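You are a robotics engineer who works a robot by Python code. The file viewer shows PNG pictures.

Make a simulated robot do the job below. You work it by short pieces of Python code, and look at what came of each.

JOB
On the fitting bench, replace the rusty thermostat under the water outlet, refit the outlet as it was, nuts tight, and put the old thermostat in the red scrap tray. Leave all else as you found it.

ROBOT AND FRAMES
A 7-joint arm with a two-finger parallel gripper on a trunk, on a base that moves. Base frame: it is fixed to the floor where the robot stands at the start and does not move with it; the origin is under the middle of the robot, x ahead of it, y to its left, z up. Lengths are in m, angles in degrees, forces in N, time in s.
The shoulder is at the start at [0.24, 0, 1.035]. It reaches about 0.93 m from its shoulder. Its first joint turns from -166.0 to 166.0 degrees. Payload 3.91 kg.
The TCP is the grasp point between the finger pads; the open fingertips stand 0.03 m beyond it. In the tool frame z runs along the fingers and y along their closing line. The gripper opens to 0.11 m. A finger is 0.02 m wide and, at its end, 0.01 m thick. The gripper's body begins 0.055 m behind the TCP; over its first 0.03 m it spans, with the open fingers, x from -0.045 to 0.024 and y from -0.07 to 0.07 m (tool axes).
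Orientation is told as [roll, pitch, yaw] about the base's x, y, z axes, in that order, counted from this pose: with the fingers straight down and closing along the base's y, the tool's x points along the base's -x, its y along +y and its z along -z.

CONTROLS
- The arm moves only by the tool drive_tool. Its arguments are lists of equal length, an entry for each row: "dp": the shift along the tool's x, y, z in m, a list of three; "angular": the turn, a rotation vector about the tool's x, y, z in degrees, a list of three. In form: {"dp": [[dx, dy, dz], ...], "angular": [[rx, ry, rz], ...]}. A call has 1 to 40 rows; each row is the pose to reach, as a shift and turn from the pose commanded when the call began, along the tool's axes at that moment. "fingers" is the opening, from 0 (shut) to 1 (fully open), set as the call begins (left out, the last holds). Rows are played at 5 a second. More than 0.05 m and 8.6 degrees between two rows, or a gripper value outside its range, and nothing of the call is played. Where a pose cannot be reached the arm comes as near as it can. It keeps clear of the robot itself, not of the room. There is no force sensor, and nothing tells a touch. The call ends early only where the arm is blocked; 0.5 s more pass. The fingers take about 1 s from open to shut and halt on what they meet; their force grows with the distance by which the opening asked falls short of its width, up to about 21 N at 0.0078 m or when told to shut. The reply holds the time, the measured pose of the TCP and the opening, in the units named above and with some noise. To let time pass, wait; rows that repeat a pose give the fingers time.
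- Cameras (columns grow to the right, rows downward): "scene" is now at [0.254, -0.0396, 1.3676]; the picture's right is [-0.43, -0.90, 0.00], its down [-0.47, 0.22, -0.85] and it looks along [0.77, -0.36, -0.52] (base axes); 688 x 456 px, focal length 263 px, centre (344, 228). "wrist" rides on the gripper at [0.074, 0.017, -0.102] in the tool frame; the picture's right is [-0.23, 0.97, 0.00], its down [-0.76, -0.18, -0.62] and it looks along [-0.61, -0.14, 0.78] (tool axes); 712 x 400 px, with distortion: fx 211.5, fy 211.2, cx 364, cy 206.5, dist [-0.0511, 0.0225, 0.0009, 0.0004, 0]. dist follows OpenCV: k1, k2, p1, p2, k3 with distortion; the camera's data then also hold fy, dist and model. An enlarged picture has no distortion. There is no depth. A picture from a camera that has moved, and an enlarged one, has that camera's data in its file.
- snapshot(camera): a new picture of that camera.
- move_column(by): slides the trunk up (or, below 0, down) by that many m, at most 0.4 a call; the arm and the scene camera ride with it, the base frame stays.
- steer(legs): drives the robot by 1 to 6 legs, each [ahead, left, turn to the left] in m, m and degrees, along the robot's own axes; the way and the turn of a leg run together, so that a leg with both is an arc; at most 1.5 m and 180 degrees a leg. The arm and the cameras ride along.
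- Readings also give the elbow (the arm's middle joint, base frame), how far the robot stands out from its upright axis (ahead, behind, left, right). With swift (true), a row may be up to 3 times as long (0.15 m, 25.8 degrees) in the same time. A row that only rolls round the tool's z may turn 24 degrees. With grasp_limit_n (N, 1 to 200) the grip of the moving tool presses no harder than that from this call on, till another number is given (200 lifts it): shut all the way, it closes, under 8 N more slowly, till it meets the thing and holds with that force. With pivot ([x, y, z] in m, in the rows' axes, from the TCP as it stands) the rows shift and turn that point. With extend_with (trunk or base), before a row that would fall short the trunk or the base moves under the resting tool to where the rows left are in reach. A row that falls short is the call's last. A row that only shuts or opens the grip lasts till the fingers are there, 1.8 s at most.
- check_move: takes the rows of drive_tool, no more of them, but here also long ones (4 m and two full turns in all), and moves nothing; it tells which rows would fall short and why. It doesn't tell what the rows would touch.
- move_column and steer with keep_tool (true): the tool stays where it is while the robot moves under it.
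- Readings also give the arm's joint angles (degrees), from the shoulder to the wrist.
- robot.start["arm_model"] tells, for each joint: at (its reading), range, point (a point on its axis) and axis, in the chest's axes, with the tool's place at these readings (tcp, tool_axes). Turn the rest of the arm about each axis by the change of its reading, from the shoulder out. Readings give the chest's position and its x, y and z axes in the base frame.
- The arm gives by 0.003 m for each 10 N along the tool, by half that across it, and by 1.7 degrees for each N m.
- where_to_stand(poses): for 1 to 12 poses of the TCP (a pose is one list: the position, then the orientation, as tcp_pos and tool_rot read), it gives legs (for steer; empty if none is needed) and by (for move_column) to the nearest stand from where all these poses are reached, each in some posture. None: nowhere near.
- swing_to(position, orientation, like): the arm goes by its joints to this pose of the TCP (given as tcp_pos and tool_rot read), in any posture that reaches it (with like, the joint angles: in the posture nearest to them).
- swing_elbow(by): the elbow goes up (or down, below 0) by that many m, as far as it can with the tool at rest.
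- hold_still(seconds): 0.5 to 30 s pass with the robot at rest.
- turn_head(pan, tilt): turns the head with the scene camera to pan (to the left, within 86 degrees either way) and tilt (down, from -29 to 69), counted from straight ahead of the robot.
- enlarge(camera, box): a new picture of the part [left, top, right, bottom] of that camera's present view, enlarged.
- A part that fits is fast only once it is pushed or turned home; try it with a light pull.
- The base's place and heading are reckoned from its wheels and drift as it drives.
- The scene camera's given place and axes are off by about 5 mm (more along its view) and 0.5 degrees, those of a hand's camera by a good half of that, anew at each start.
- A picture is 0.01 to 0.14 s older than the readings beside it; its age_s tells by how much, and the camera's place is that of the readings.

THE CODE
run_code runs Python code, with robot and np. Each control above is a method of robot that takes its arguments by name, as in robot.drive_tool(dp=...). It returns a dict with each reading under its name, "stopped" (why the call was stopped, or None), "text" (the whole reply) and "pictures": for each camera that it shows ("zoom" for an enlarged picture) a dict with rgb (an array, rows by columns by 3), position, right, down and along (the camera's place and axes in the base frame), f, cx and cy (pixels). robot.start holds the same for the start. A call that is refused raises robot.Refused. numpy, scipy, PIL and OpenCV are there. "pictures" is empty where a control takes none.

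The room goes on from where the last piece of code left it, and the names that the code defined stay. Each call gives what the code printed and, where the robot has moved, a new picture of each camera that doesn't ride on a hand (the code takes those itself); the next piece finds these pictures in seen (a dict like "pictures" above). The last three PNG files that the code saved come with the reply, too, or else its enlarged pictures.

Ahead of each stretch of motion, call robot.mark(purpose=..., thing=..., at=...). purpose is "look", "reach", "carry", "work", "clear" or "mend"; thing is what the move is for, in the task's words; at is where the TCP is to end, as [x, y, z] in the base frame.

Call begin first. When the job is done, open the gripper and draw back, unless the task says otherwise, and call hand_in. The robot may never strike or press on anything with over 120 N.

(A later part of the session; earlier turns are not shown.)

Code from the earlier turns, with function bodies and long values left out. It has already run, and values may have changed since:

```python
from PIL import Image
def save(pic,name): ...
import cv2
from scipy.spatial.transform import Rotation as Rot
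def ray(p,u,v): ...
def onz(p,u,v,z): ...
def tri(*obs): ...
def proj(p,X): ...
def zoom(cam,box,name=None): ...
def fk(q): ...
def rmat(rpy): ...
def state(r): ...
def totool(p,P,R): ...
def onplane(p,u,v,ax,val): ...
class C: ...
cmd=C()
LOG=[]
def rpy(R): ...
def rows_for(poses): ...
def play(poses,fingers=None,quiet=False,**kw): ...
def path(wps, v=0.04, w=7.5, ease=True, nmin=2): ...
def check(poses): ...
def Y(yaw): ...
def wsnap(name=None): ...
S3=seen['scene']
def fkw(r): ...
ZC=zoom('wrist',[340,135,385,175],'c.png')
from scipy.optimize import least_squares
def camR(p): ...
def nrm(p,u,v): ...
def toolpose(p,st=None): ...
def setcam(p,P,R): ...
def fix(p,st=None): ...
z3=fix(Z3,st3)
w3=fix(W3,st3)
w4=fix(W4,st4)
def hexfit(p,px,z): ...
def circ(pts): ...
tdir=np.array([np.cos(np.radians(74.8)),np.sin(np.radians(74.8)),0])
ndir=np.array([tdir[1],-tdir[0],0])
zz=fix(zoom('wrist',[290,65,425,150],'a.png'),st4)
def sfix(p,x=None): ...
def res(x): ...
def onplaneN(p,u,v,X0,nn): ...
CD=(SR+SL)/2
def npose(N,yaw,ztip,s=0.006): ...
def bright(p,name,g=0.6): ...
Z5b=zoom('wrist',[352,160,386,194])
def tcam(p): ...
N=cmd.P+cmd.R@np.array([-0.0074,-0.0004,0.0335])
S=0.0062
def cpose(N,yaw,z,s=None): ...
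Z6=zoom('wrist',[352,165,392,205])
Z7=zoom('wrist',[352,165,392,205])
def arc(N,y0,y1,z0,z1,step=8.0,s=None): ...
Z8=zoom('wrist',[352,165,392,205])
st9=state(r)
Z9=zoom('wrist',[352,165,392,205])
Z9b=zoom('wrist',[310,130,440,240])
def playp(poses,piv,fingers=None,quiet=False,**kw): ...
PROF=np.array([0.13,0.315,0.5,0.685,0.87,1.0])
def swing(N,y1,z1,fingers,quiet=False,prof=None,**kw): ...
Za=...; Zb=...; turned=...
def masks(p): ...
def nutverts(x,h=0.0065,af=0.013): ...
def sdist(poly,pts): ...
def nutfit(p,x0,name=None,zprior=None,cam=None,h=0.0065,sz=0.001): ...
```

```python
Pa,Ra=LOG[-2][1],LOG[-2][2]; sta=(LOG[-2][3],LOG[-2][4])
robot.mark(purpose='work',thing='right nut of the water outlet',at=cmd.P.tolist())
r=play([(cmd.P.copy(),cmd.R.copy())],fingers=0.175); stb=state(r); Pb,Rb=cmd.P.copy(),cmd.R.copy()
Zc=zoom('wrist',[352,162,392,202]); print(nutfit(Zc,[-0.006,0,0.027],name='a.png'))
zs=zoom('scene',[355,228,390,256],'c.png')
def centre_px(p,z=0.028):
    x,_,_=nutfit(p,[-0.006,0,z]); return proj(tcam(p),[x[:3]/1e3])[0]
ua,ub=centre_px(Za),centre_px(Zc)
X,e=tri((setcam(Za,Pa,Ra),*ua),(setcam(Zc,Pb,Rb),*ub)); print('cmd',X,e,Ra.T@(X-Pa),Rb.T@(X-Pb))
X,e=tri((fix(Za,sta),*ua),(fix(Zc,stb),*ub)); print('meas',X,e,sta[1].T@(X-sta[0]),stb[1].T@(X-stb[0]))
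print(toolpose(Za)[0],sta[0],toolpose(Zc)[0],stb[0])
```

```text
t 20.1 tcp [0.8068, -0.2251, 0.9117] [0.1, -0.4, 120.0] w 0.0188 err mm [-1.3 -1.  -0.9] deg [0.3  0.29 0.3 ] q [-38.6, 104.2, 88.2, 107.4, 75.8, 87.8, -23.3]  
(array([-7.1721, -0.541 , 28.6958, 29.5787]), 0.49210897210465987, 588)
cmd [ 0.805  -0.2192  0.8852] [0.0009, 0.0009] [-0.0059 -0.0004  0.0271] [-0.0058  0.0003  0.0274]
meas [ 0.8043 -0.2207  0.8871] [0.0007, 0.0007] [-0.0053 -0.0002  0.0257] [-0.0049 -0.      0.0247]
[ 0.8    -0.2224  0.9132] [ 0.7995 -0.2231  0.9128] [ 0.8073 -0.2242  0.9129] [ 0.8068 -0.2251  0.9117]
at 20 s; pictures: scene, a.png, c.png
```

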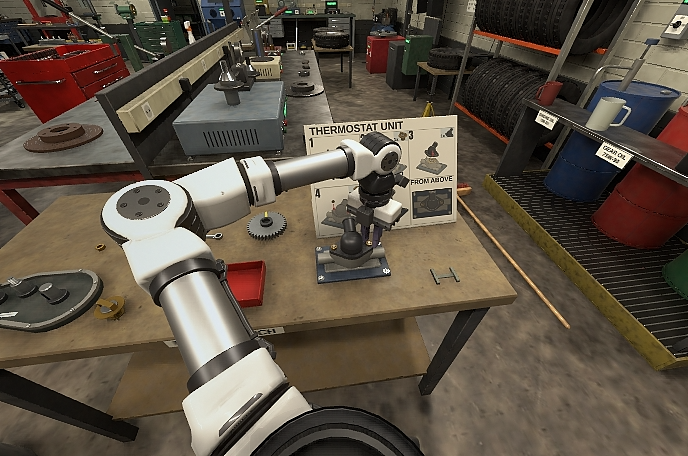

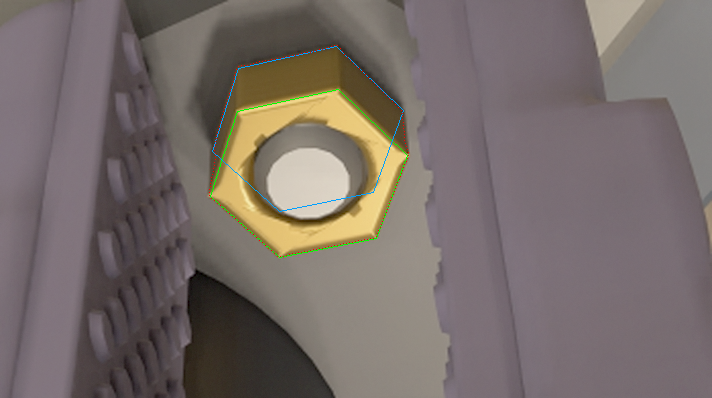

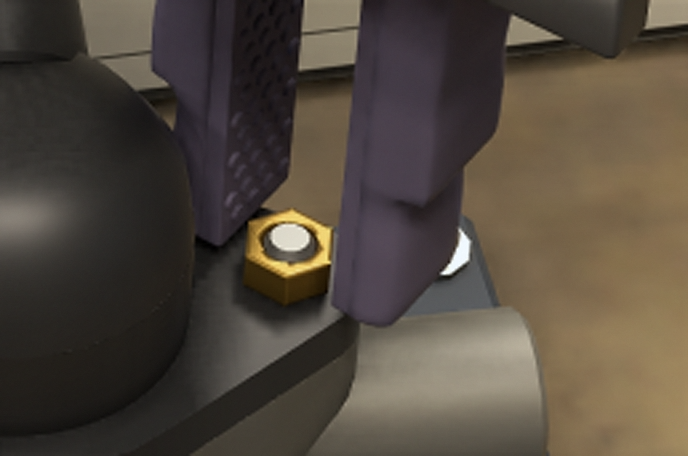

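```python
def nutverts(x,h=0.0064,af=0.01277):
    a=np.radians(x[3])+np.arange(6)*np.pi/3; r=af/np.sqrt(3)
    top=np.c_[x[0]+r*np.cos(a),x[1]+r*np.sin(a),np.full(6,x[2])]
    return top,top+[0,0,h]
N[:2]=[0.8050,-0.2190]
def sheet(pics,name,crop=(150,0,470,300),cols=3,g=0.6):
    ims=[((np.asarray(p['rgb'])[crop[1]:crop[3],crop[0]:crop[2]]/255.)**g*255).astype(np.uint8) for p in pics]
    while len(ims)%cols: ims.append(np.zeros_like(ims[0]))
    Image.fromarray(np.vstack([np.hstack(ims[i:i+cols]) for i in range(0,len(ims),cols)])).save(name)
BOX=[352,162,392,202]
def unscrew(n,thing,y0=29.7,y1=119.7,sink=0.0):
    global turned
    pics=[]
    for i in range(n):
        robot.mark(purpose='work',thing=thing,at=cpose(N,y1,cmd.P[2])[0].tolist())
        r=swing(N,y0,cmd.P[2]-sink,0.175,quiet=True)
        if r['stopped']: break
        a=zoom('wrist',BOX); x,m,k=nutfit(a,[-0.006,0,0.025],zprior=0.025,sz=0.002)
        r=swing(N,y1,cmd.P[2]+0.00031,0,quiet=True); turned+=90
        b=zoom('wrist',BOX); pics.append(b)
        print(turned,'open fit',x.round(1),round(m,1),'| w',r['grip_width'],'yaw',r['tool_rot'][2],'z',r['tcp_pos'][2],round(cmd.P[2],4),'t',r['clock'])
        if r['stopped'] or not 0.011<r['grip_width']<0.0152: break
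    return pics
pics=unscrew(6,'right nut of the water outlet',sink=0.00015); sheet(pics,'a.png')
zs=zoom('scene',[355,228,390,256],'c.png')
```

```text
255.0 open fit [-5.9 -1.  26.1 -0.5] 0.7 | w 0.0124 yaw 119.8 z 0.9112 0.9128 t 24.4
345.0 open fit [-6.1 -1.3 27.1 29.4] 0.7 | w 0.0139 yaw 119.8 z 0.9129 0.9129 t 28.9
435.0 open fit [-5.7 -1.  26.3 -0.2] 0.8 | w 0.0123 yaw 119.8 z 0.9124 0.9131 t 33.2
525.0 open fit [-7.2 -1.8 26.2 29.9] 0.7 | w 0.0141 yaw 119.5 z 0.9121 0.9132 t 37.7
615.0 open fit [-6.5 -1.1 26.   0.8] 0.7 | w 0.0126 yaw 119.9 z 0.9133 0.9134 t 42.4
705.0 open fit [-6.7 -0.5 26.2 28.9] 1.0 | w 0.0142 yaw 119.8 z 0.9137 0.9136 t 47.2
at 47 s; pictures: scene, a.png, c.png
```

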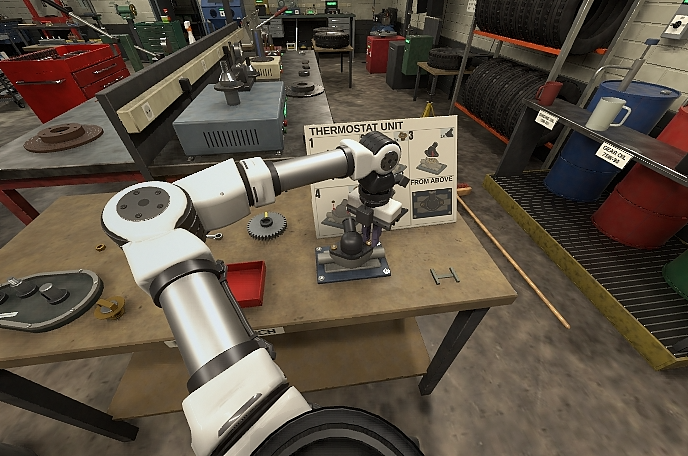

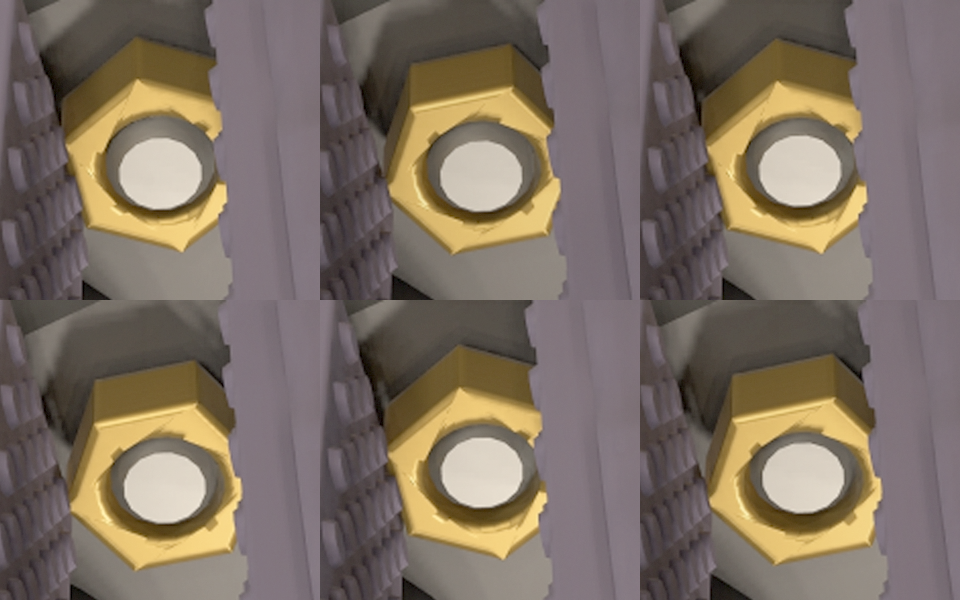

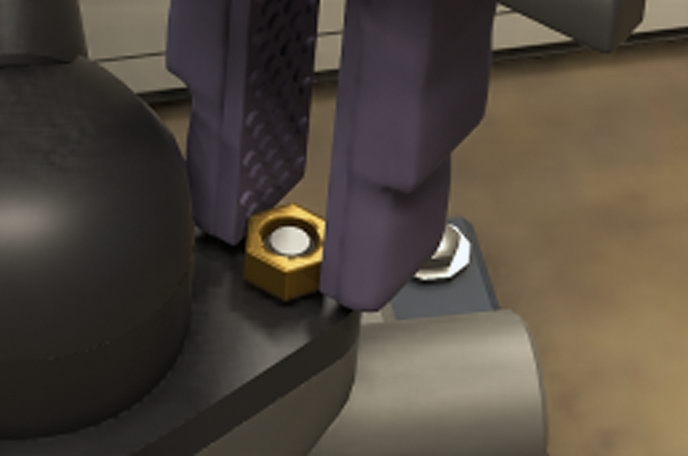

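```python
def nutfit(p,x0,name=None,zprior=None,cam=None,h=0.0064,sz=0.001,thr=0.48):
    t=tcam(p) if cam is None else cam
    rgb=cv2.GaussianBlur(np.asarray(p['rgb']).astype(np.float32),(0,0),1.2)
    Rr,G,B=rgb[...,0],rgb[...,1],rgb[...,2]
    brass=((Rr-B)/(Rr+4)>thr)&(Rr>G)&(G>B); purple=(B>G+0.5)&(Rr>G)
    c=proj(t,[x0[:3]])[0]
    brass=cv2.morphologyEx(brass.astype(np.uint8),cv2.MORPH_CLOSE,np.ones((5,5),np.uint8))
    n,lab,stt,cen=cv2.connectedComponentsWithStats(brass)
    ks=[k for k in range(1,n) if stt[k,4]>300]
    k=max(ks,key=lambda k: stt[k,4]/(1+(np.linalg.norm(cen[k]-c)/120)**2))
    cs=max(cv2.findContours((lab==k).astype(np.uint8),cv2.RETR_EXTERNAL,cv2.CHAIN_APPROX_NONE)[0],key=len)[:,0].astype(float)
    cs=cs[sdist(cs,cs)>-4]
    pm=cv2.dilate(cv2.morphologyEx(purple.astype(np.uint8),cv2.MORPH_OPEN,np.ones((5,5),np.uint8)),np.ones((15,15),np.uint8))
    ok=(pm[cs[:,1].astype(int),cs[:,0].astype(int)]==0)&(cs[:,1]>1)&(cs[:,1]<brass.shape[0]-2); cs=cs[ok]+0.5
    def f(x):
        a,b=nutverts([x[0]/1e3,x[1]/1e3,x[2]/1e3,x[3]],h); d=sdist(proj(t,np.vstack([a,b])),cs)
        return d if zprior is None else np.r_[d,np.full(10,(x[2]/1e3-zprior)/sz)]
    best=None
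    o=onz(t,*cen[k],x0[2]+h/2)
    for a in (0,20,40):
        s=least_squares(f,[o[0]*1e3,o[1]*1e3,x0[2]*1e3,a],loss='soft_l1',f_scale=1.0,x_scale=[1,1,2,5])
        if best is None or s.cost<best.cost: best=s
    x=best.x.copy(); x[3]=(x[3]+30)%60-30
    if name:
        im=((np.asarray(p['rgb'])/255.)**0.6*255).astype(np.uint8).copy()
        a,b=nutverts([x[0]/1e3,x[1]/1e3,x[2]/1e3,x[3]],h)
        cv2.polylines(im,[np.round(proj(t,a)).astype(np.int32)],True,(0,255,0),1); cv2.polylines(im,[np.round(proj(t,b)).astype(np.int32)],True,(0,160,255),1)
        for q in cs[::3]: im[int(q[1]),int(q[0])]=(255,0,0)
        Image.fromarray(im).save(name)
    return x,float(np.median(np.abs(best.fun))),len(cs)
def studh(p,x):
    # height of the stud's tip above the nut's top (mm), from the far rim of its bright end face
    t=tcam(p); rgb=cv2.GaussianBlur(np.asarray(p['rgb']).astype(np.float32),(0,0),1.0)
    c=proj(t,[x[:3]/1e3])[0]; yy,xx=np.mgrid[:rgb.shape[0],:rgb.shape[1]]
    near=(xx-c[0])**2+(yy-c[1])**2<70**2
    grey=((rgb[...,0]-rgb[...,2])/(rgb[...,0]+4)<0.3)&near&(rgb[...,1]>rgb[...,2])
    if grey.sum()<50: return None
    top=np.percentile(rgb[...,2][grey],97)
    m=(grey&(rgb[...,2]>0.7*top)).astype(np.uint8)
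    n,lab,stt,cen=cv2.connectedComponentsWithStats(m); k=1+np.argmax(stt[1:,4])
    cs=max(cv2.findContours((lab==k).astype(np.uint8),cv2.RETR_EXTERNAL,cv2.CHAIN_APPROX_NONE)[0],key=len)[:,0].astype(float)+0.5
    cs=cs[cs[:,1]>cen[k][1]]
    a=np.linspace(0,2*np.pi,48,endpoint=False)
    def f(v):
        pts=np.c_[x[0]/1e3+0.0028*np.cos(a),x[1]/1e3+0.0028*np.sin(a),np.full(48,(x[2]-v[0])/1e3)]
        return sdist(proj(t,pts)+[v[1],0],cs)
    o,d=ray(t,*cen[k]); T=x[:3]/1e3; s=((T-o)[:2]@d[:2])/(d[:2]@d[:2])
    s=least_squares(f,[(T[2]-(o+s*d)[2])*1e3,0],loss='soft_l1'); return round(s.x[0],2),round(top),int(stt[k,4])
for tn,p in zip([60,75,165,255,345,435,525,615,705],[Z8,Z9,Zb]+pics):
    x,m,k=nutfit(p,[-0.006,0,0.025],zprior=0.025,sz=0.002); print(tn,x.round(1),round(m,1),studh(p,x))
```

```text
60 [-6.1 -0.  25.6 -0.2] 0.3 (np.float64(1.58), 119, 4517)
75 [-6.   0.  25.5 -0.2] 0.3 (np.float64(1.56), 172, 4481)
165 [-5.5 -0.  27.4 29.6] 0.4 (np.float64(1.28), 170, 4422)
255 [-5.4 -0.1 26.6 -0.1] 0.4 (np.float64(0.94), 174, 4487)
345 [-6.1 -0.1 27.2 29.7] 0.3 (np.float64(0.61), 159, 4402)
435 [-5.7 -0.2 26.9 -0.3] 0.4 (np.float64(0.3), 171, 4422)
525 [-7.2 -0.1 26.6 29.9] 0.4 (np.float64(-0.07), 178, 4375)
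615 [-6.3 -0.1 27.  -0.3] 0.5 (np.float64(-0.33), 179, 4366)
705 [-6.8 -0.1 26.8 29.3] 0.4 (np.float64(-0.68), 172, 4352)
at 47 s; pictures: none, as the robot has not moved
```

```python
def unscrew(n,thing,y0=29.7,y1=119.7,sink=0.0,pull=0.0):
    global turned
    pics=[]
    for i in range(n):
        robot.mark(purpose='work',thing=thing,at=cpose(N,y1,cmd.P[2])[0].tolist())
        r=swing(N,y0,cmd.P[2]-sink-unscrew.pulled,0.175,quiet=True)
        if r['stopped']: break
        r=swing(N,y1,cmd.P[2]+0.00031+pull,0,quiet=True); turned+=abs(y1-y0); unscrew.pulled=pull
        b=zoom('wrist',BOX); pics.append(b)
        x,m,k=nutfit(b,[-0.006,0,0.025],zprior=0.025,sz=0.002); sh=studh(b,x); ex=1.8-1.25*turned/360
        print(turned,'fit',x.round(1),round(m,1),'stud',sh,'expected',round(ex,2),'| w',r['grip_width'],'yaw',r['tool_rot'][2],'z',r['tcp_pos'][2],round(cmd.P[2],4),'t',r['clock'])
        if r['stopped'] or not 0.011<r['grip_width']<0.0152: break
        if unscrew.watch and (sh is None or abs(sh[0]-ex)>0.55): print('look'); break
    return pics
unscrew.pulled=0.0; unscrew.watch=True
pics=unscrew(7,'right nut of the water outlet',sink=0.0003); sheet(pics,'a.png',cols=4)
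zs=zoom('scene',[355,228,390,256],'c.png')
```

```text
795.0 fit [-7.4 -0.1 25.7  0.1] 0.4 stud (np.float64(-1.0), 181, 4350) expected -0.96 | w 0.0121 yaw 119.6 z 0.912 0.9136 t 51.9
885.0 fit [ -6.9  -0.1  25.7 -29.6] 0.3 stud (np.float64(-1.33), 175, 4354) expected -1.27 | w 0.0141 yaw 119.7 z 0.9137 0.9136 t 56.6
975.0 fit [-6.2 -0.2 26.7 -0.5] 0.5 stud (np.float64(-1.62), 171, 4314) expected -1.59 | w 0.0121 yaw 119.6 z 0.9133 0.9136 t 61.2
1065.0 fit [ -6.4  -0.1  25.9 -30. ] 0.3 stud (np.float64(-1.95), 174, 4351) expected -1.9 | w 0.0139 yaw 119.9 z 0.9137 0.9136 t 65.8
1155.0 fit [-6.8 -0.2 25.  -0.2] 0.5 stud (np.float64(-2.25), 164, 4317) expected -2.21 | w 0.0121 yaw 119.4 z 0.9142 0.9136 t 70.1
1245.0 fit [ -7.3  -0.1  24.9 -29.8] 0.3 stud (np.float64(-2.59), 177, 4216) expected -2.52 | w 0.0138 yaw 119.7 z 0.9133 0.9136 t 74.9
1335.0 fit [-7.1 -0.2 25.5 -0.2] 0.4 stud (np.float64(-2.92), 183, 4082) expected -2.84 | w 0.012 yaw 119.5 z 0.9161 0.9136 t 79.7
at 80 s; pictures: scene, a.png, c.png
```

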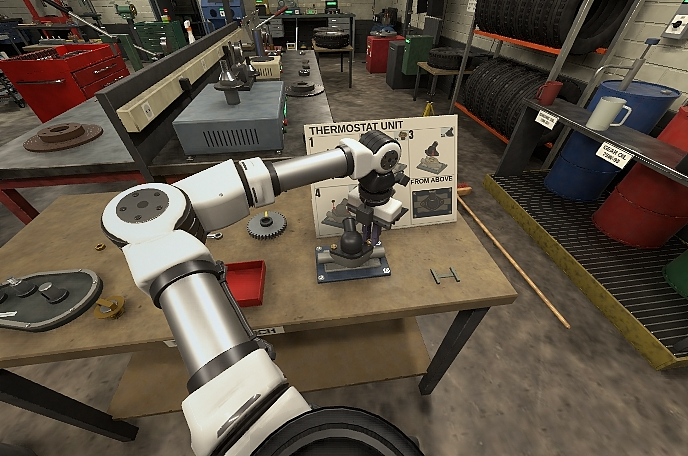

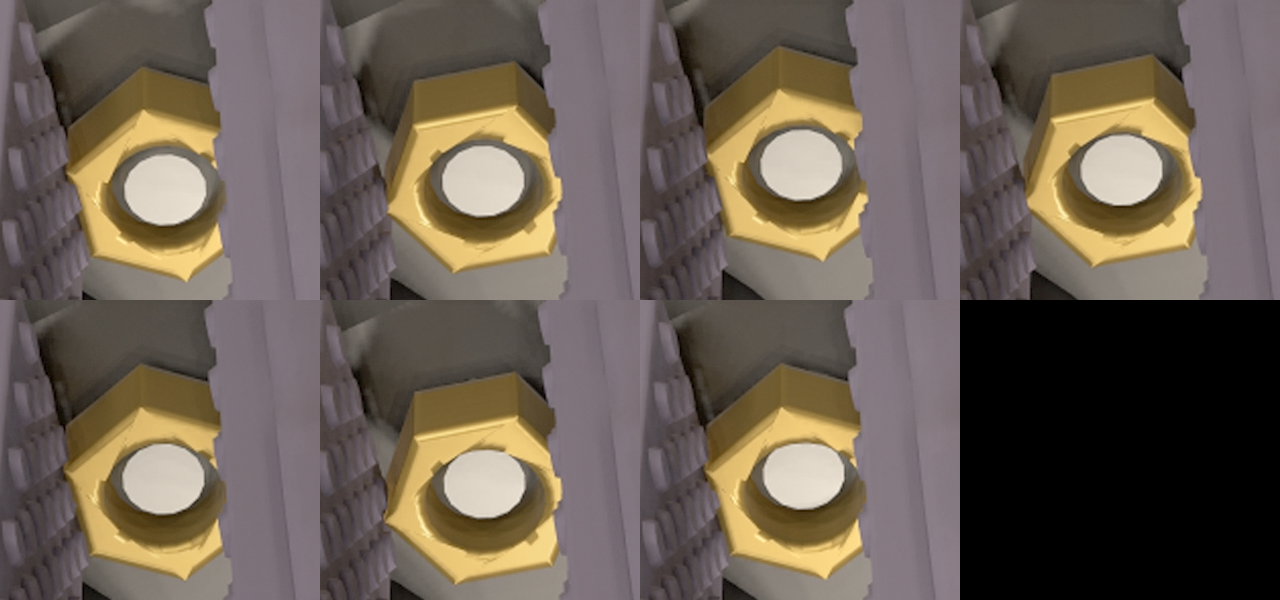

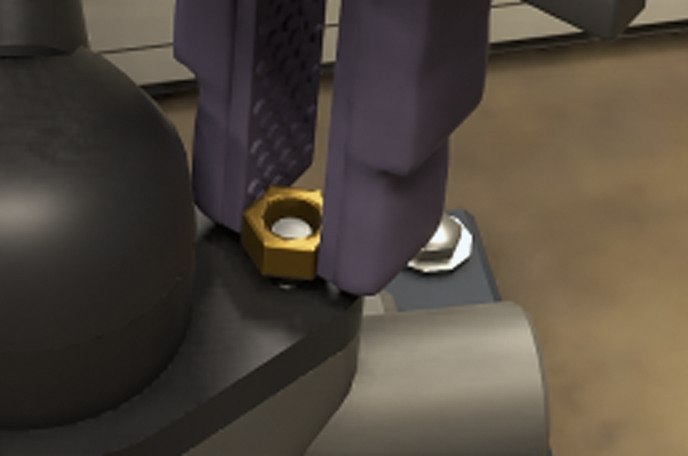

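```python
N[:2]+=[0.0004,-0.0002]
S=0.0054
pics=unscrew(12,'right nut of the water outlet',sink=0.00005,pull=0.0013); sheet(pics,'a.png',cols=4)
zs=zoom('scene',[355,225,390,253],'c.png')
```

```text
1425.0 fit [ -6.8  -0.2  25.3 -29.2] 0.3 stud (np.float64(-3.32), 172, 3897) expected -3.15 | w 0.014 yaw 119.6 z 0.9125 0.9152 t 84.1
1515.0 fit [-5.9 -0.2 24.4 -0. ] 0.5 stud (np.float64(-7.63), 163, 1525) expected -3.46 | w 0.0124 yaw 119.9 z 0.9151 0.9155 t 88.8
look
at 89 s; pictures: scene, a.png, c.png
```

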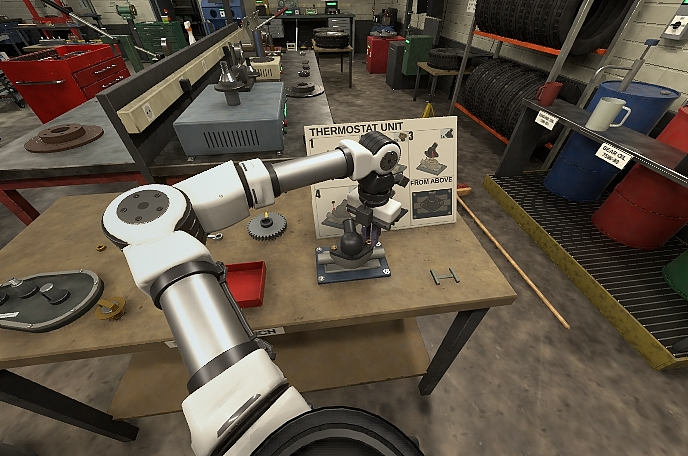

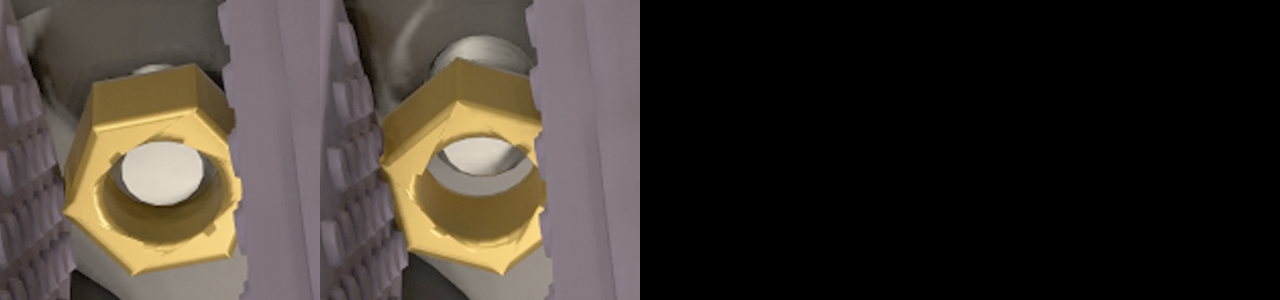

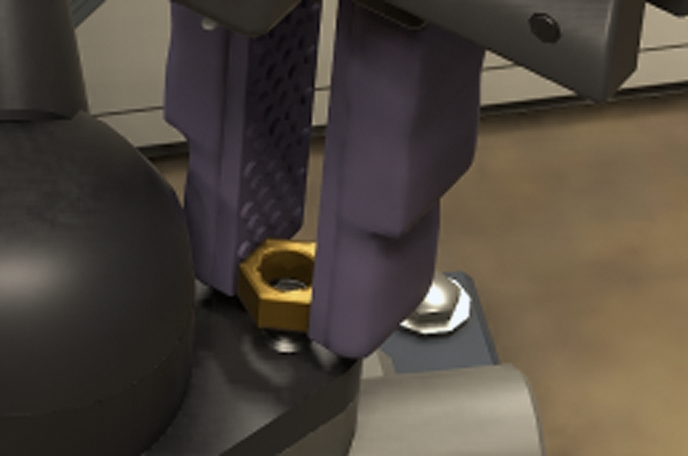

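```python
FREE_R=dict(P=cmd.P.copy(),R=cmd.R.copy(),N=N.copy(),S=S,st=state(cmd.last),pic=pics[-1],prev=pics[0],q=cmd.last['joint angles'])
print(cmd.last['text'])
def U(n,t,z=0): return np.array([CD[0],CD[1],0])+n*ndir+t*tdir+[0,0,z]
def uv_(X): d=np.array(X)-[CD[0],CD[1],0]; return np.round([d@ndir,d@tdir,d[2]],4)
z9b=fix(Z9b,st9)
B,e=tri((z9b,565,43),(zz,546,115),(z3,317,3)); print('bolt',B,e)
C,e=tri((z9b,607,30),(zz,581,66)); print('corner top',C,e)
o,d=ray(zz,571,50); s=((C-o)[:2]@d[:2])/(d[:2]@d[:2]); print('corner bottom',o+s*d)
Sn=sfix(S3)
for n_,(u,v) in dict(edgeR=(517,296),edge=(330,321),H1=(431,270),H2=(438,284),H3=(450,267),H4=(458,281),card1=(316,238),card2=(458,223)).items(): print(n_,uv_(onz(Sn,u,v,0.826)))
Wn=wsnap('a.png')
```

```text
clock: 88.8
tcp_pos: [0.8073, -0.2238, 0.9151]
tool_rot: [0.0, 0.0, 119.9]
grip_width: 0.0124
joint angles: [-39.0, 103.1, 87.0, 107.8, 76.7, 88.8, -23.5]
elbow: [0.7324, 0.1295, 1.121]
joints allow a turn about the tool's z of: [190.0, -150.0]
trunk travel left (down, up): [-0.55, 0.132]
robot x, y, heading: [0.168, 0.0785, -14.9]
stands out: [0.756, 0.34, 0.34, 0.34]
chest position: [0.3036, 0.0426, 1.038]
chest axes: [[0.9675, -0.2528, 0.0], [0.2528, 0.9675, 0.0], [0.0, 0.0001, 1.0]]
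head pan, tilt: [-7.9, 42.0]
bolt [ 0.7499 -0.2445  0.8344] [0.0007, 0.001, 0.0004]
corner top [ 0.7381 -0.2482  0.8262] [0.0008, 0.0008]
corner bottom [ 0.7375 -0.2485  0.8104]
edgeR [-0.1508 -0.356   0.826 ]
edge [-0.1558  0.068   0.826 ]
H1 [-0.0533 -0.1919  0.826 ]
H2 [-0.0958 -0.1925  0.826 ]
H3 [-0.0505 -0.2424  0.826 ]
H4 [-0.0938 -0.2429  0.826 ]
card1 [0.0991 0.0843 0.826 ]
card2 [ 0.1072 -0.3381  0.826 ]
at 89 s; pictures: a.png
```

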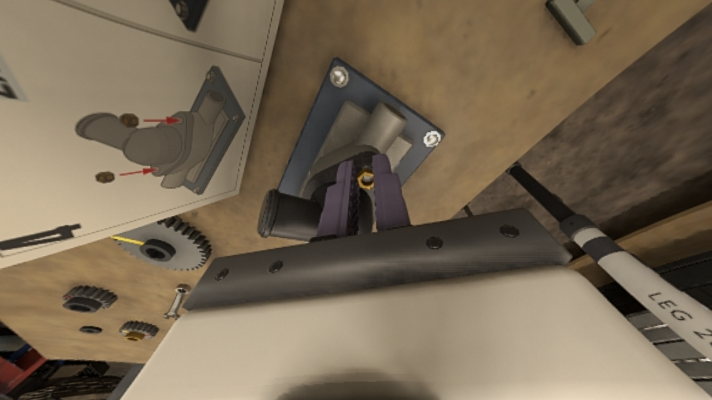

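```python
SPOT_R=U(-0.07,-0.135)
p0=cmd.P.copy()
yawp=119.7
tgt=cpose(SPOT_R,yawp,0.875)
ps=path([(p0+[0,0,0.016],cmd.R),((p0+tgt[0])/2*[1,1,0]+[0,0,p0[2]+0.018],cmd.R),tgt],v=0.025)
print(len(ps),check(ps))
robot.mark(purpose='carry',thing='right nut of the water outlet',at=tgt[0].tolist())
Wn=fix(Wn,FREE_R['st'])
r=play(ps); st10=state(r)
W10=fix(wsnap('a.png'),st10)
b=zoom('wrist',BOX); print(nutfit(b,[-0.006,0,0.025],name='b.png',thr=0.55))
zs=zoom('scene',[370,235,450,300],'c.png')
```

```text
9 every row is in reach
t 90.9 tcp [0.7136, -0.298, 0.8745] [-0.1, -0.1, 119.8] w 0.0124 err mm [-2.  -2.2 -0.5] deg [ 0.14 -0.04  0.1 ] q [-27.4, 102.6, 91.6, 114.9, 79.2, 83.4, -41.0]  
(array([-5.8477, -0.0772, 24.2627,  0.0889]), 0.27507627756467024, 272)
at 91 s; pictures: scene, a.png, b.png, c.png
```

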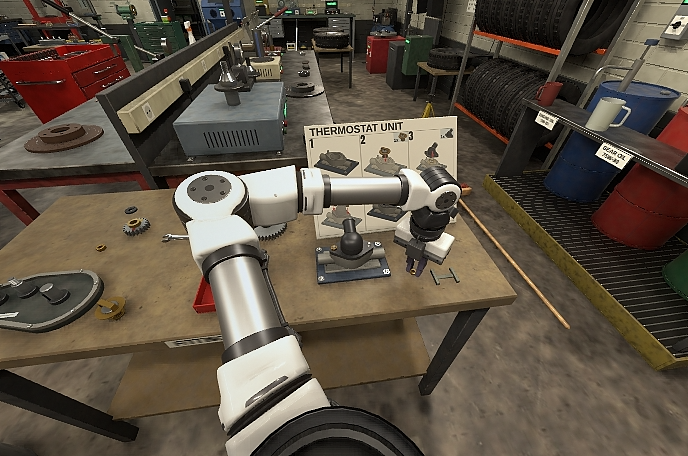

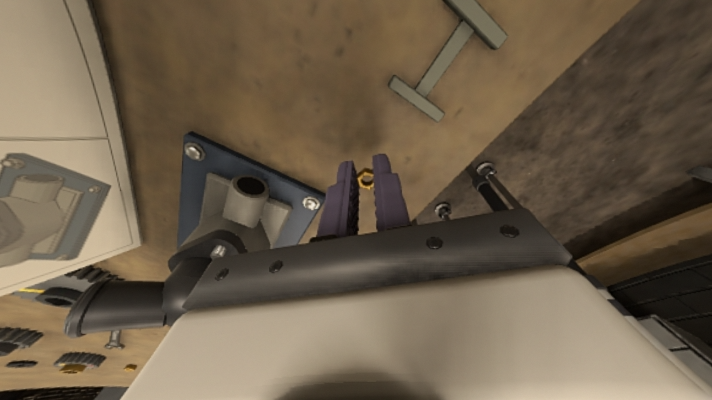

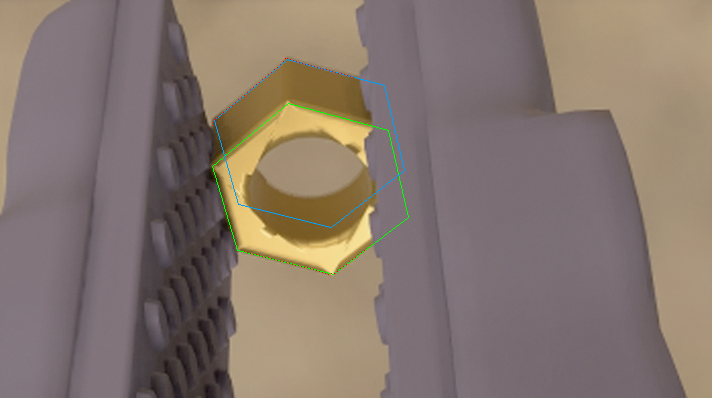

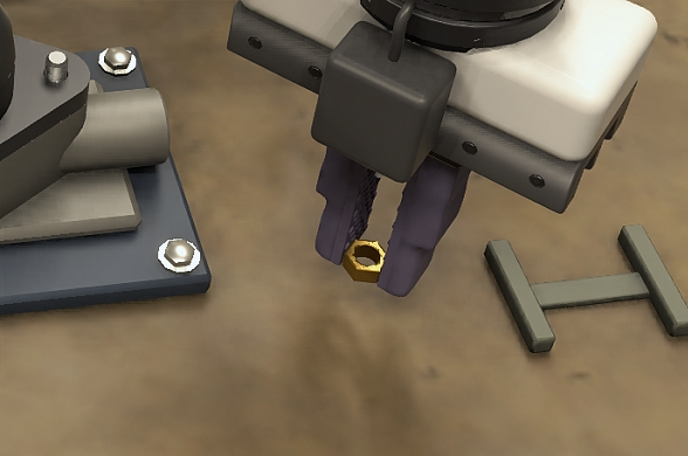

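```python
def ortho(p,n0,n1,t0,t1,z,res=0.0005):
    nn,tt_=np.meshgrid(np.arange(n1,n0,-res),np.arange(t1,t0,-res),indexing='ij')
    X=np.array([CD[0],CD[1],z])+nn[...,None]*ndir+tt_[...,None]*tdir
    uv=proj(p,X.reshape(-1,3)).reshape(*nn.shape,2).astype(np.float32)-0.5
    return cv2.remap(np.asarray(p['rgb']),uv[...,0],uv[...,1],cv2.INTER_CUBIC)
def hp_(im):
    g=im.astype(np.float32).mean(2); return cv2.GaussianBlur(g,(0,0),2)-cv2.GaussianBlur(g,(0,0),10)
reg=(-0.03,0.07,-0.19,-0.105)
for A,Bv,nm in [(Wn,W10,'n-10'),(w4,W10,'4-10'),(w3,W10,'3-10'),(w3,Wn,'3-n')]:
    sc=[]
    zs_=np.arange(0.805,0.84,0.001)
    for z in zs_:
        a=hp_(ortho(A,*reg,z)); b=hp_(ortho(Bv,*reg,z)); sc.append((a*b).sum()/np.sqrt((a*a).sum()*(b*b).sum()))
    print(nm,zs_[np.argmax(sc)].round(3),np.max(sc).round(2))
Image.fromarray(np.hstack([ortho(p,-0.16,0.1,-0.26,-0.02,0.822,0.0007) for p in (w3,Wn,W10)])).save('a.png')
```

```text
n-10 0.839 0.03
4-10 0.815 0.02
3-10 0.824 0.21
3-n 0.82 0.05
at 91 s; pictures: a.png
```

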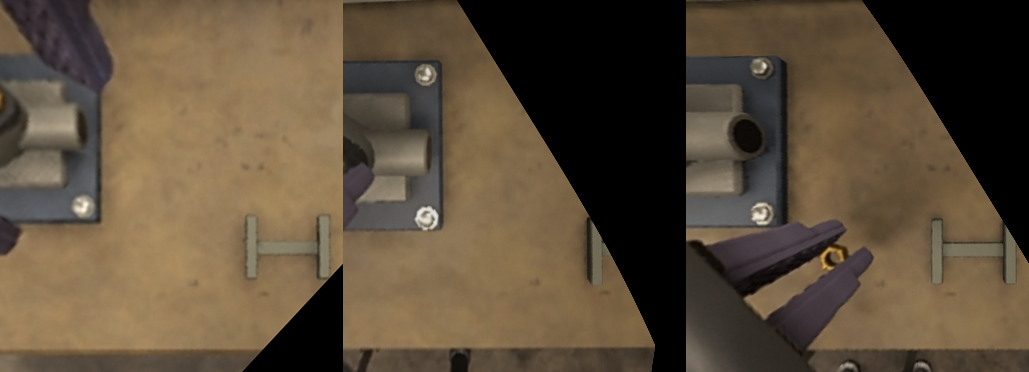

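```python
def shiftmatch(A,Bv,reg,z,m=0.008,res=0.0005):
    a=hp_(ortho(A,*reg,z,res)); b=hp_(ortho(Bv,reg[0]-m,reg[1]+m,reg[2]-m,reg[3]+m,z,res))
    k=6; sc=cv2.matchTemplate(b,a[k:-k,k:-k],cv2.TM_CCOEFF_NORMED); _,mx,_,loc=cv2.minMaxLoc(sc)
    dn=-(loc[1]-k-m/res)*res; dt=-(loc[0]-k-m/res)*res
    c=U((reg[0]+reg[1])/2,(reg[2]+reg[3])/2,z); c2=c+dn*ndir+dt*tdir
    X,e=tri((A,*proj(A,c)[0]),(Bv,*proj(Bv,c2)[0])); return round(mx,2),round(dn,4),round(dt,4),round(X[2],4),e
for A,Bv,nm,reg in [(Wn,W10,'n-10',(-0.035,0.025,-0.14,-0.104)),(Wn,W10,'n-10',(0.02,0.06,-0.125,-0.102)),(w4,W10,'4-10',(-0.035,0.025,-0.16,-0.104)),(w3,W10,'3-10',(-0.035,0.02,-0.2,-0.11)),(w3,Wn,'3-n',(-0.13,-0.02,-0.15,-0.104)),(w4,Wn,'4-n',(-0.13,-0.02,-0.14,-0.104))]:
    print(nm,shiftmatch(A,Bv,reg,0.821))
zp=fix(zoom('wrist',[165,115,340,225],'a.png'),st10)
```

```text
n-10 (0.76, -0.0005, -0.0015, np.float64(0.8188), [0.0002, 0.0002])
n-10 (0.59, -0.0015, -0.0, np.float64(0.8198), [0.0006, 0.0006])
4-10 (0.25, 0.0005, -0.002, np.float64(0.817), [0.0004, 0.0004])
3-10 (0.64, -0.0015, 0.0005, np.float64(0.825), [0.0004, 0.0004])
3-n (0.89, -0.0005, 0.001, np.float64(0.8212), [0.0006, 0.0006])
4-n (0.21, 0.0005, -0.0025, np.float64(0.8215), [0.0013, 0.0013])
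at 91 s; pictures: a.png
```

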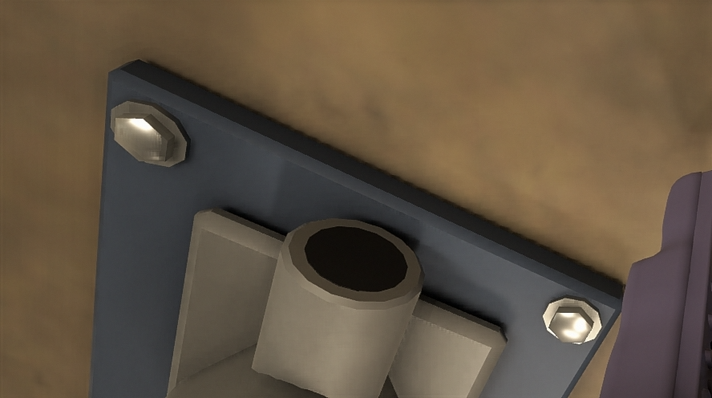

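```python
tgt=cpose(SPOT_R,yawp,0.8508)
robot.mark(purpose='carry',thing='right nut of the water outlet',at=tgt[0].tolist())
r=play([cpose(SPOT_R,yawp,z) for z in (0.864,0.8555,0.852,0.8508)])
b=zoom('wrist',BOX); print(nutfit(b,[-0.006,0,0.025],name='a.png',thr=0.55))
zs=zoom('scene',[395,258,435,290],'c.png')
PUT_R=dict(P=cmd.P.copy(),R=cmd.R.copy(),st=state(r))
```

```text
t 92.0 tcp [0.7165, -0.2953, 0.8492] [-0.1, 0.0, 119.8] w 0.0124 err mm [ 0.9  0.5 -1.6] deg [ 0.05 -0.09  0.1 ] q [-27.2, 101.0, 94.3, 115.1, 81.8, 81.6, -41.2]  
(array([-4.3061,  0.1519, 21.9768,  0.9314]), 1.0077007957552269, 319)
at 92 s; pictures: scene, a.png, c.png
```

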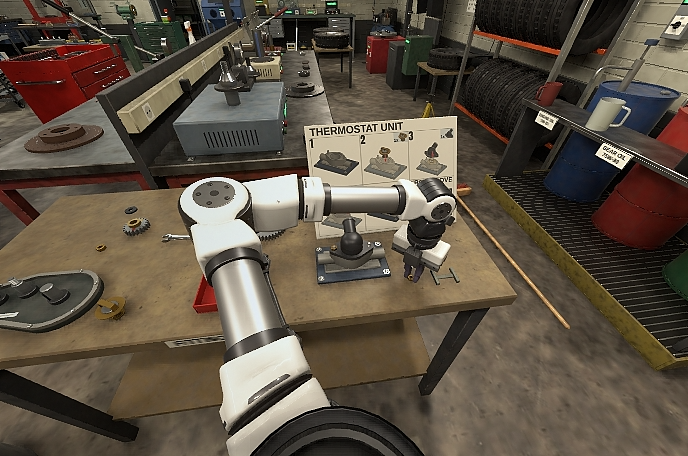

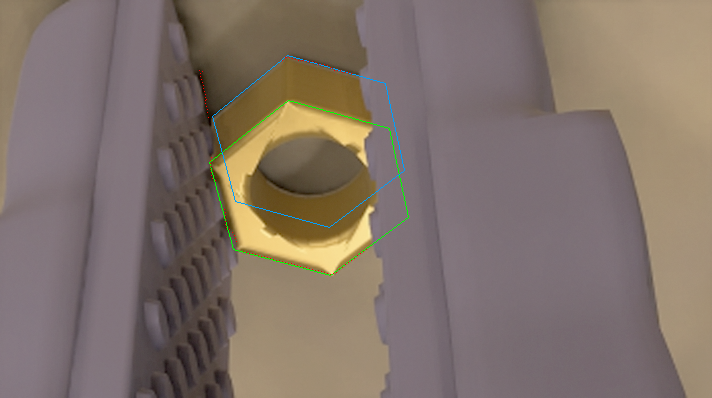

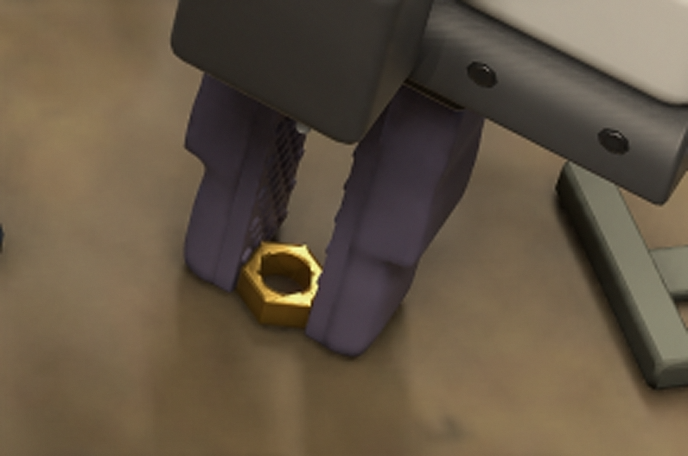

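```python
robot.mark(purpose='clear',thing='right nut of the water outlet',at=cmd.P.tolist())
r=play([(cmd.P.copy(),cmd.R.copy())],fingers=0.2)
b=zoom('wrist',BOX); print(nutfit(b,[-0.006,0,0.025],name='a.png',thr=0.58)); PUT_R['pic']=b
zs=zoom('scene',[395,258,435,290],'c.png')
NL0=FREE_R['N']+0.086*tdir
S=-0.0062
p0=cmd.P.copy()
tgt=cpose(NL0,44.7,0.9235)
ps=path([(p0+[0,0,0.03],Y(117)),(U(-0.072,-0.07,0.935),Y(97)),(U(-0.055,0.02,0.958),Y(66)),(cpose(NL0,48,0.95)[0]-0.008*ndir,Y(48)),tgt],v=0.04)
print(len(ps),check(ps))
for P_,R_ in ps: print(uv_(P_),rpy(R_).round(0))
```

```text
t 92.8 tcp [0.7165, -0.2952, 0.8492] [0.0, 0.0, 119.8] w 0.0222 err mm [ 0.9  0.6 -1.6] deg [0.  0.  0.1] q [-27.2, 101.0, 94.2, 115.1, 81.8, 81.6, -41.2]  
(array([-5.5986, -0.1086, 24.7276,  0.5029]), 0.46330407249810435, 616)
13 every row is in reach
[-0.0662 -0.1388  0.8707] [  0.   0. 118.]
[-0.067  -0.1318  0.8979] [  0.   0. 112.]
[-0.0698 -0.1051  0.9187] [  0.   0. 105.]
[-0.0719 -0.0752  0.9329] [ 0.  0. 99.]
[-0.0718 -0.0528  0.9413] [ 0.  0. 92.]
[-0.0705 -0.0301  0.9484] [ 0.  0. 85.]
[-0.0673 -0.0086  0.9539] [ 0.  0. 78.]
[-0.0615  0.0097  0.9572] [ 0.  0. 71.]
[-0.0516  0.0234  0.9579] [ 0.  0. 64.]
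[-0.0316  0.0374  0.9563] [ 0.  0. 57.]
[-0.0101  0.0483  0.9521] [ 0.  0. 50.]
[-0.      0.0507  0.939 ] [ 0.  0. 46.]
[0.0035 0.05   0.9235] [ 0.  0. 45.]
at 93 s; pictures: scene, a.png, c.png
```

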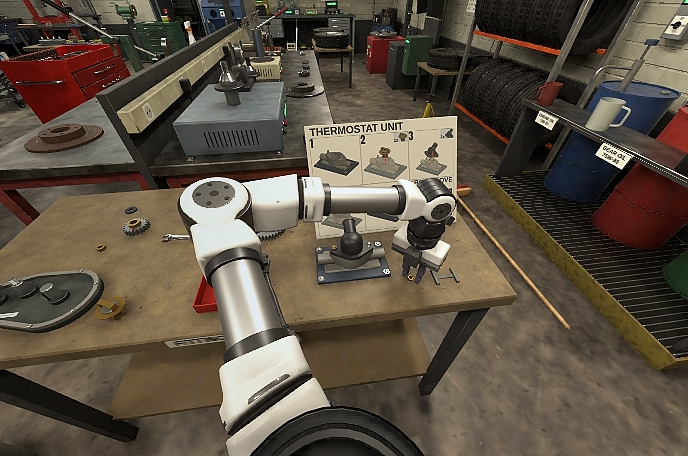

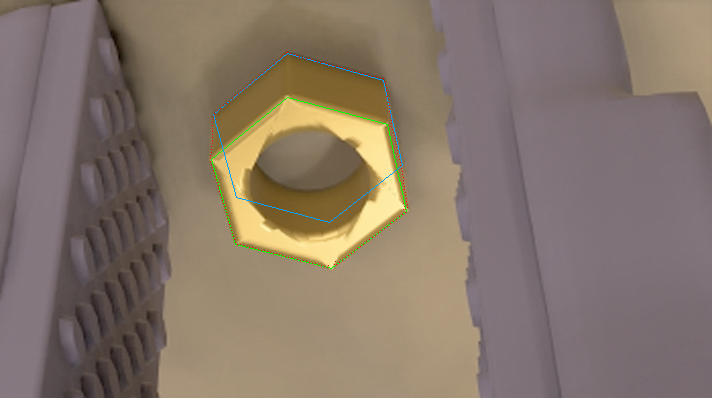

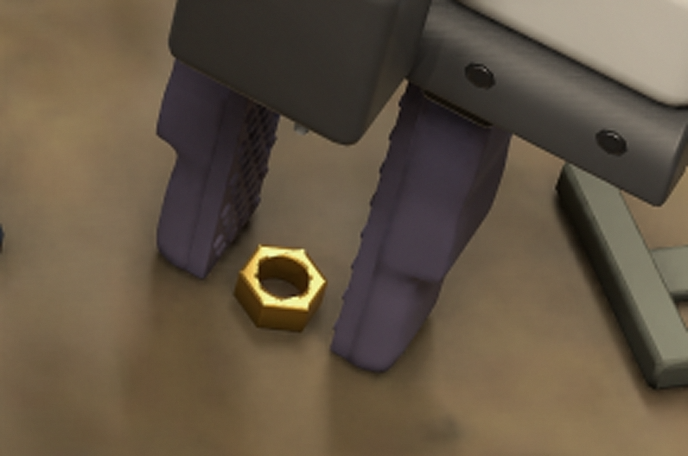

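```python
robot.mark(purpose='reach',thing='left nut of the water outlet',at=tgt[0].tolist())
r=play(ps); st11=state(r)
W11=wsnap()
BOXL=[348,143,388,183]
b=zoom('wrist',[345,132,390,177]); print(nutfit(b,[0.006,0,0.038],name='a.png')); Z11=b
bright(zoom('wrist',[310,100,440,230]),'b.png')
zs=zoom('scene',[310,215,370,270],'c.png')
```

```text
t 95.8 tcp [0.834, -0.1358, 0.9206] [0.1, 0.1, 44.7] w 0.0222 err mm [ 1.6 -4.  -2.9] deg [ 0.    0.14 -0.  ] q [-51.2, 97.8, 81.3, 110.2, 79.5, 95.4, 60.5]  
(array([ 6.387 ,  1.9463, 36.036 , -0.3726]), 0.38156612343597374, 522)
at 96 s; pictures: scene, a.png, b.png, c.png
```

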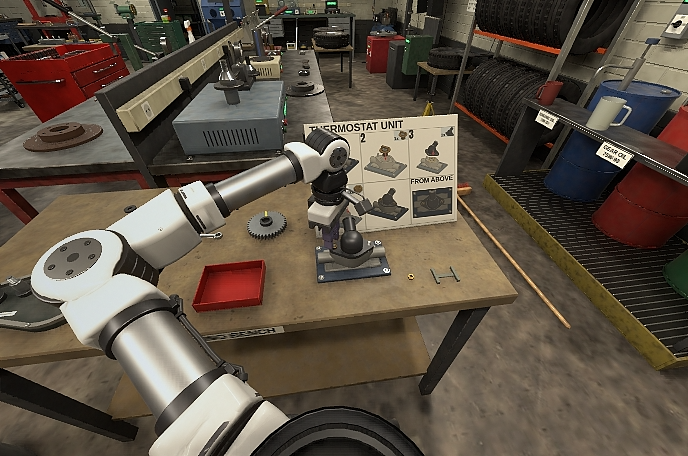

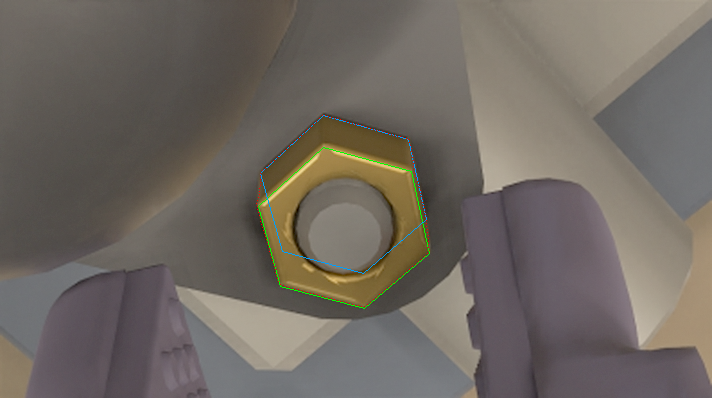

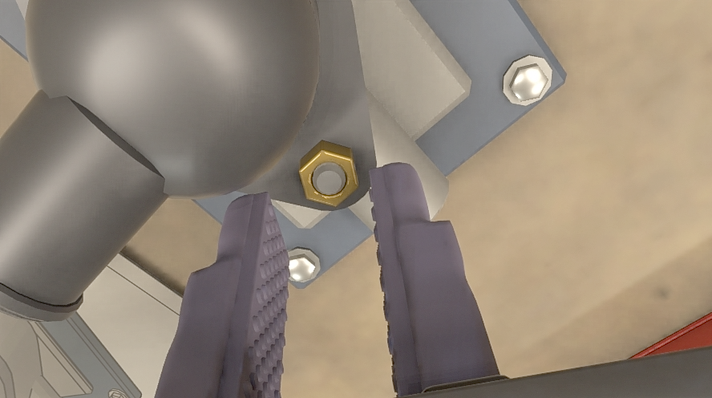

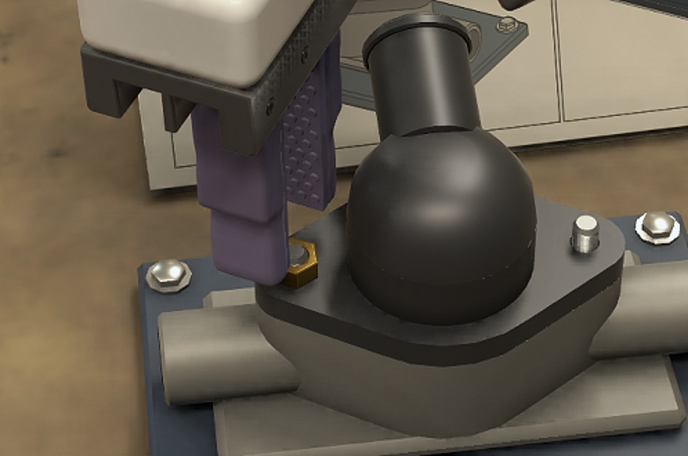

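```python
N=np.array([0.8281,-0.1364,0.886]); zg=0.9113
robot.mark(purpose='reach',thing='left nut of the water outlet',at=cpose(N,44.7,zg)[0].tolist())
r=play([cpose(N,44.7,zg+0.006),cpose(N,44.7,zg+0.002),cpose(N,44.7,zg)],fingers=0.19)
BOXL=[347,145,387,185]
b=zoom('wrist',BOXL); print(nutfit(b,[0.006,0,0.026],name='a.png')); print(studh(b,nutfit(b,[0.006,0,0.026])[0]))
zs=zoom('scene',[318,230,353,258],'c.png')
```

```text
t 96.9 tcp [0.8307, -0.1344, 0.9106] [0.1, 0.1, 44.7] w 0.0212 err mm [-1.8 -2.4 -0.7] deg [ 0.    0.14 -0.  ] q [-51.5, 97.1, 82.3, 111.0, 80.5, 94.7, 60.2]  
(array([ 6.0088,  0.6051, 25.4557, -0.8444]), 0.7374152505647658, 622)
(np.float64(1.78), 72, 6788)
at 97 s; pictures: scene, a.png, c.png
```

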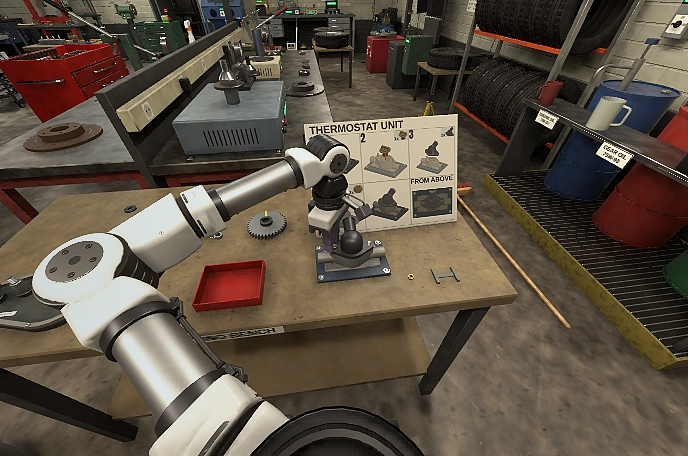

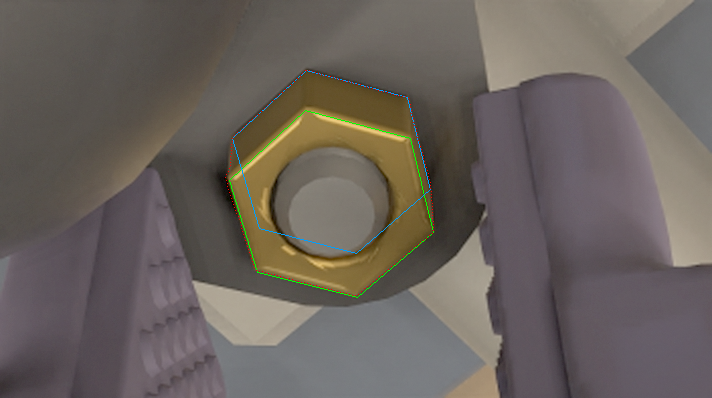

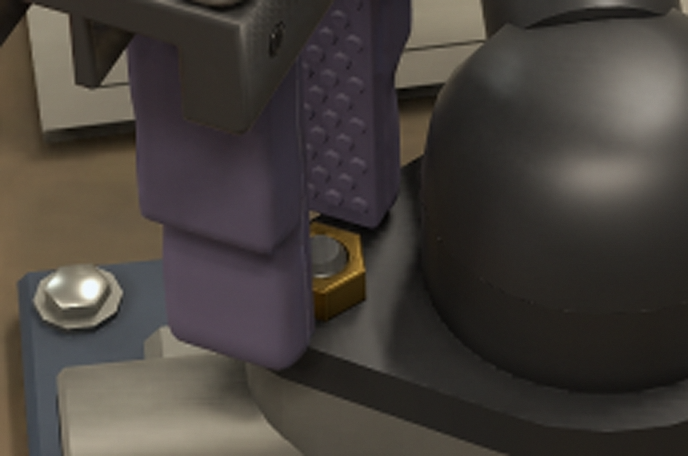

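```python
N+=cmd.R@np.array([0,0.0003,0])
THL='left nut of the water outlet'
def unscrew(n,thing,y0=29.7,y1=119.7,sink=0.0,pull=0.0,box=None):
    global turned
    pics=[]
    for i in range(n):
        robot.mark(purpose='work',thing=thing,at=cpose(N,y1,cmd.P[2])[0].tolist())
        r=swing(N,y0,cmd.P[2]-sink-unscrew.pulled,0.175,quiet=True)
        if r['stopped']: break
        r=swing(N,y1,cmd.P[2]+0.00031+pull,0,quiet=True); turned+=abs(y1-y0); unscrew.pulled=pull
        b=zoom('wrist',box); pics.append(b)
        x,m,k=nutfit(b,[-S,0,0.025],zprior=0.025,sz=0.002); sh=studh(b,x); ex=1.8-1.26*turned/360
        print(turned,'fit',x.round(1),round(m,1),'stud',sh,'expected',round(ex,2),'| w',r['grip_width'],'yaw',r['tool_rot'][2],'z',r['tcp_pos'][2],round(cmd.P[2],4),'t',r['clock'])
        if r['stopped'] or not 0.011<r['grip_width']<0.0152: break
        if unscrew.watch and (sh is None or abs(sh[0]-ex)>0.55): print('look'); break
    return pics
unscrew.pulled=0.0; unscrew.watch=True
robot.mark(purpose='work',thing=THL,at=cpose(N,119.7,zg)[0].tolist())
r=swing(N,119.7,zg+0.0003,0,prof=np.array([0.07,0.2,0.38,0.58,0.8,1.0])); turned=75.0
b=zoom('wrist',BOXL); x,m,k=nutfit(b,[0.006,0,0.025],zprior=0.025,sz=0.002,name='b.png'); print(x,studh(b,x))
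if abs(x[3])<4 and not r['stopped']:
    pics=unscrew(6,THL,sink=0.00005,box=BOXL); sheet(pics,'a.png',crop=(170,30,490,330))
zs=zoom('scene',[318,230,353,258],'c.png')
```

```text
t 99.2 yaw 119.8 w 0.0122 err mm [ 0.4 -1.3  0.2] deg [-0.04 -0.14  0.1 ] q [-52.8, 102.6, 85.5, 112.6, 76.7, 89.1, -14.7]  
[ 5.9538  0.0272 25.8342  0.1645] (np.float64(1.59), 125, 5009)
165.0 fit [ 6.2  0.  25.5 29.6] 0.3 stud (np.float64(1.26), 132, 5046) expected 1.22 | w 0.014 yaw 119.4 z 0.9108 0.9119 t 103.5
255.0 fit [ 6.4  0.  25.7  0.1] 0.4 stud (np.float64(0.92), 115, 5023) expected 0.91 | w 0.0122 yaw 120.1 z 0.9113 0.9121 t 108.0
345.0 fit [ 5.4 -0.  26.  29.7] 0.3 stud (np.float64(0.61), 138, 4988) expected 0.59 | w 0.014 yaw 119.5 z 0.9125 0.9124 t 113.0
435.0 fit [ 6.4  0.  25.3  0.1] 0.3 stud (np.float64(0.31), 127, 5030) expected 0.28 | w 0.012 yaw 119.8 z 0.9121 0.9126 t 117.5
525.0 fit [ 6.4 -0.  25.2 29.6] 0.4 stud (np.float64(-0.04), 139, 4996) expected -0.04 | w 0.0134 yaw 119.8 z 0.9113 0.9129 t 122.0
615.0 fit [ 6.3  0.  24.7 -0.4] 0.3 stud (np.float64(-0.34), 114, 4994) expected -0.35 | w 0.0123 yaw 119.7 z 0.9122 0.9132 t 126.2
at 126 s; pictures: scene, b.png, a.png, c.png
```

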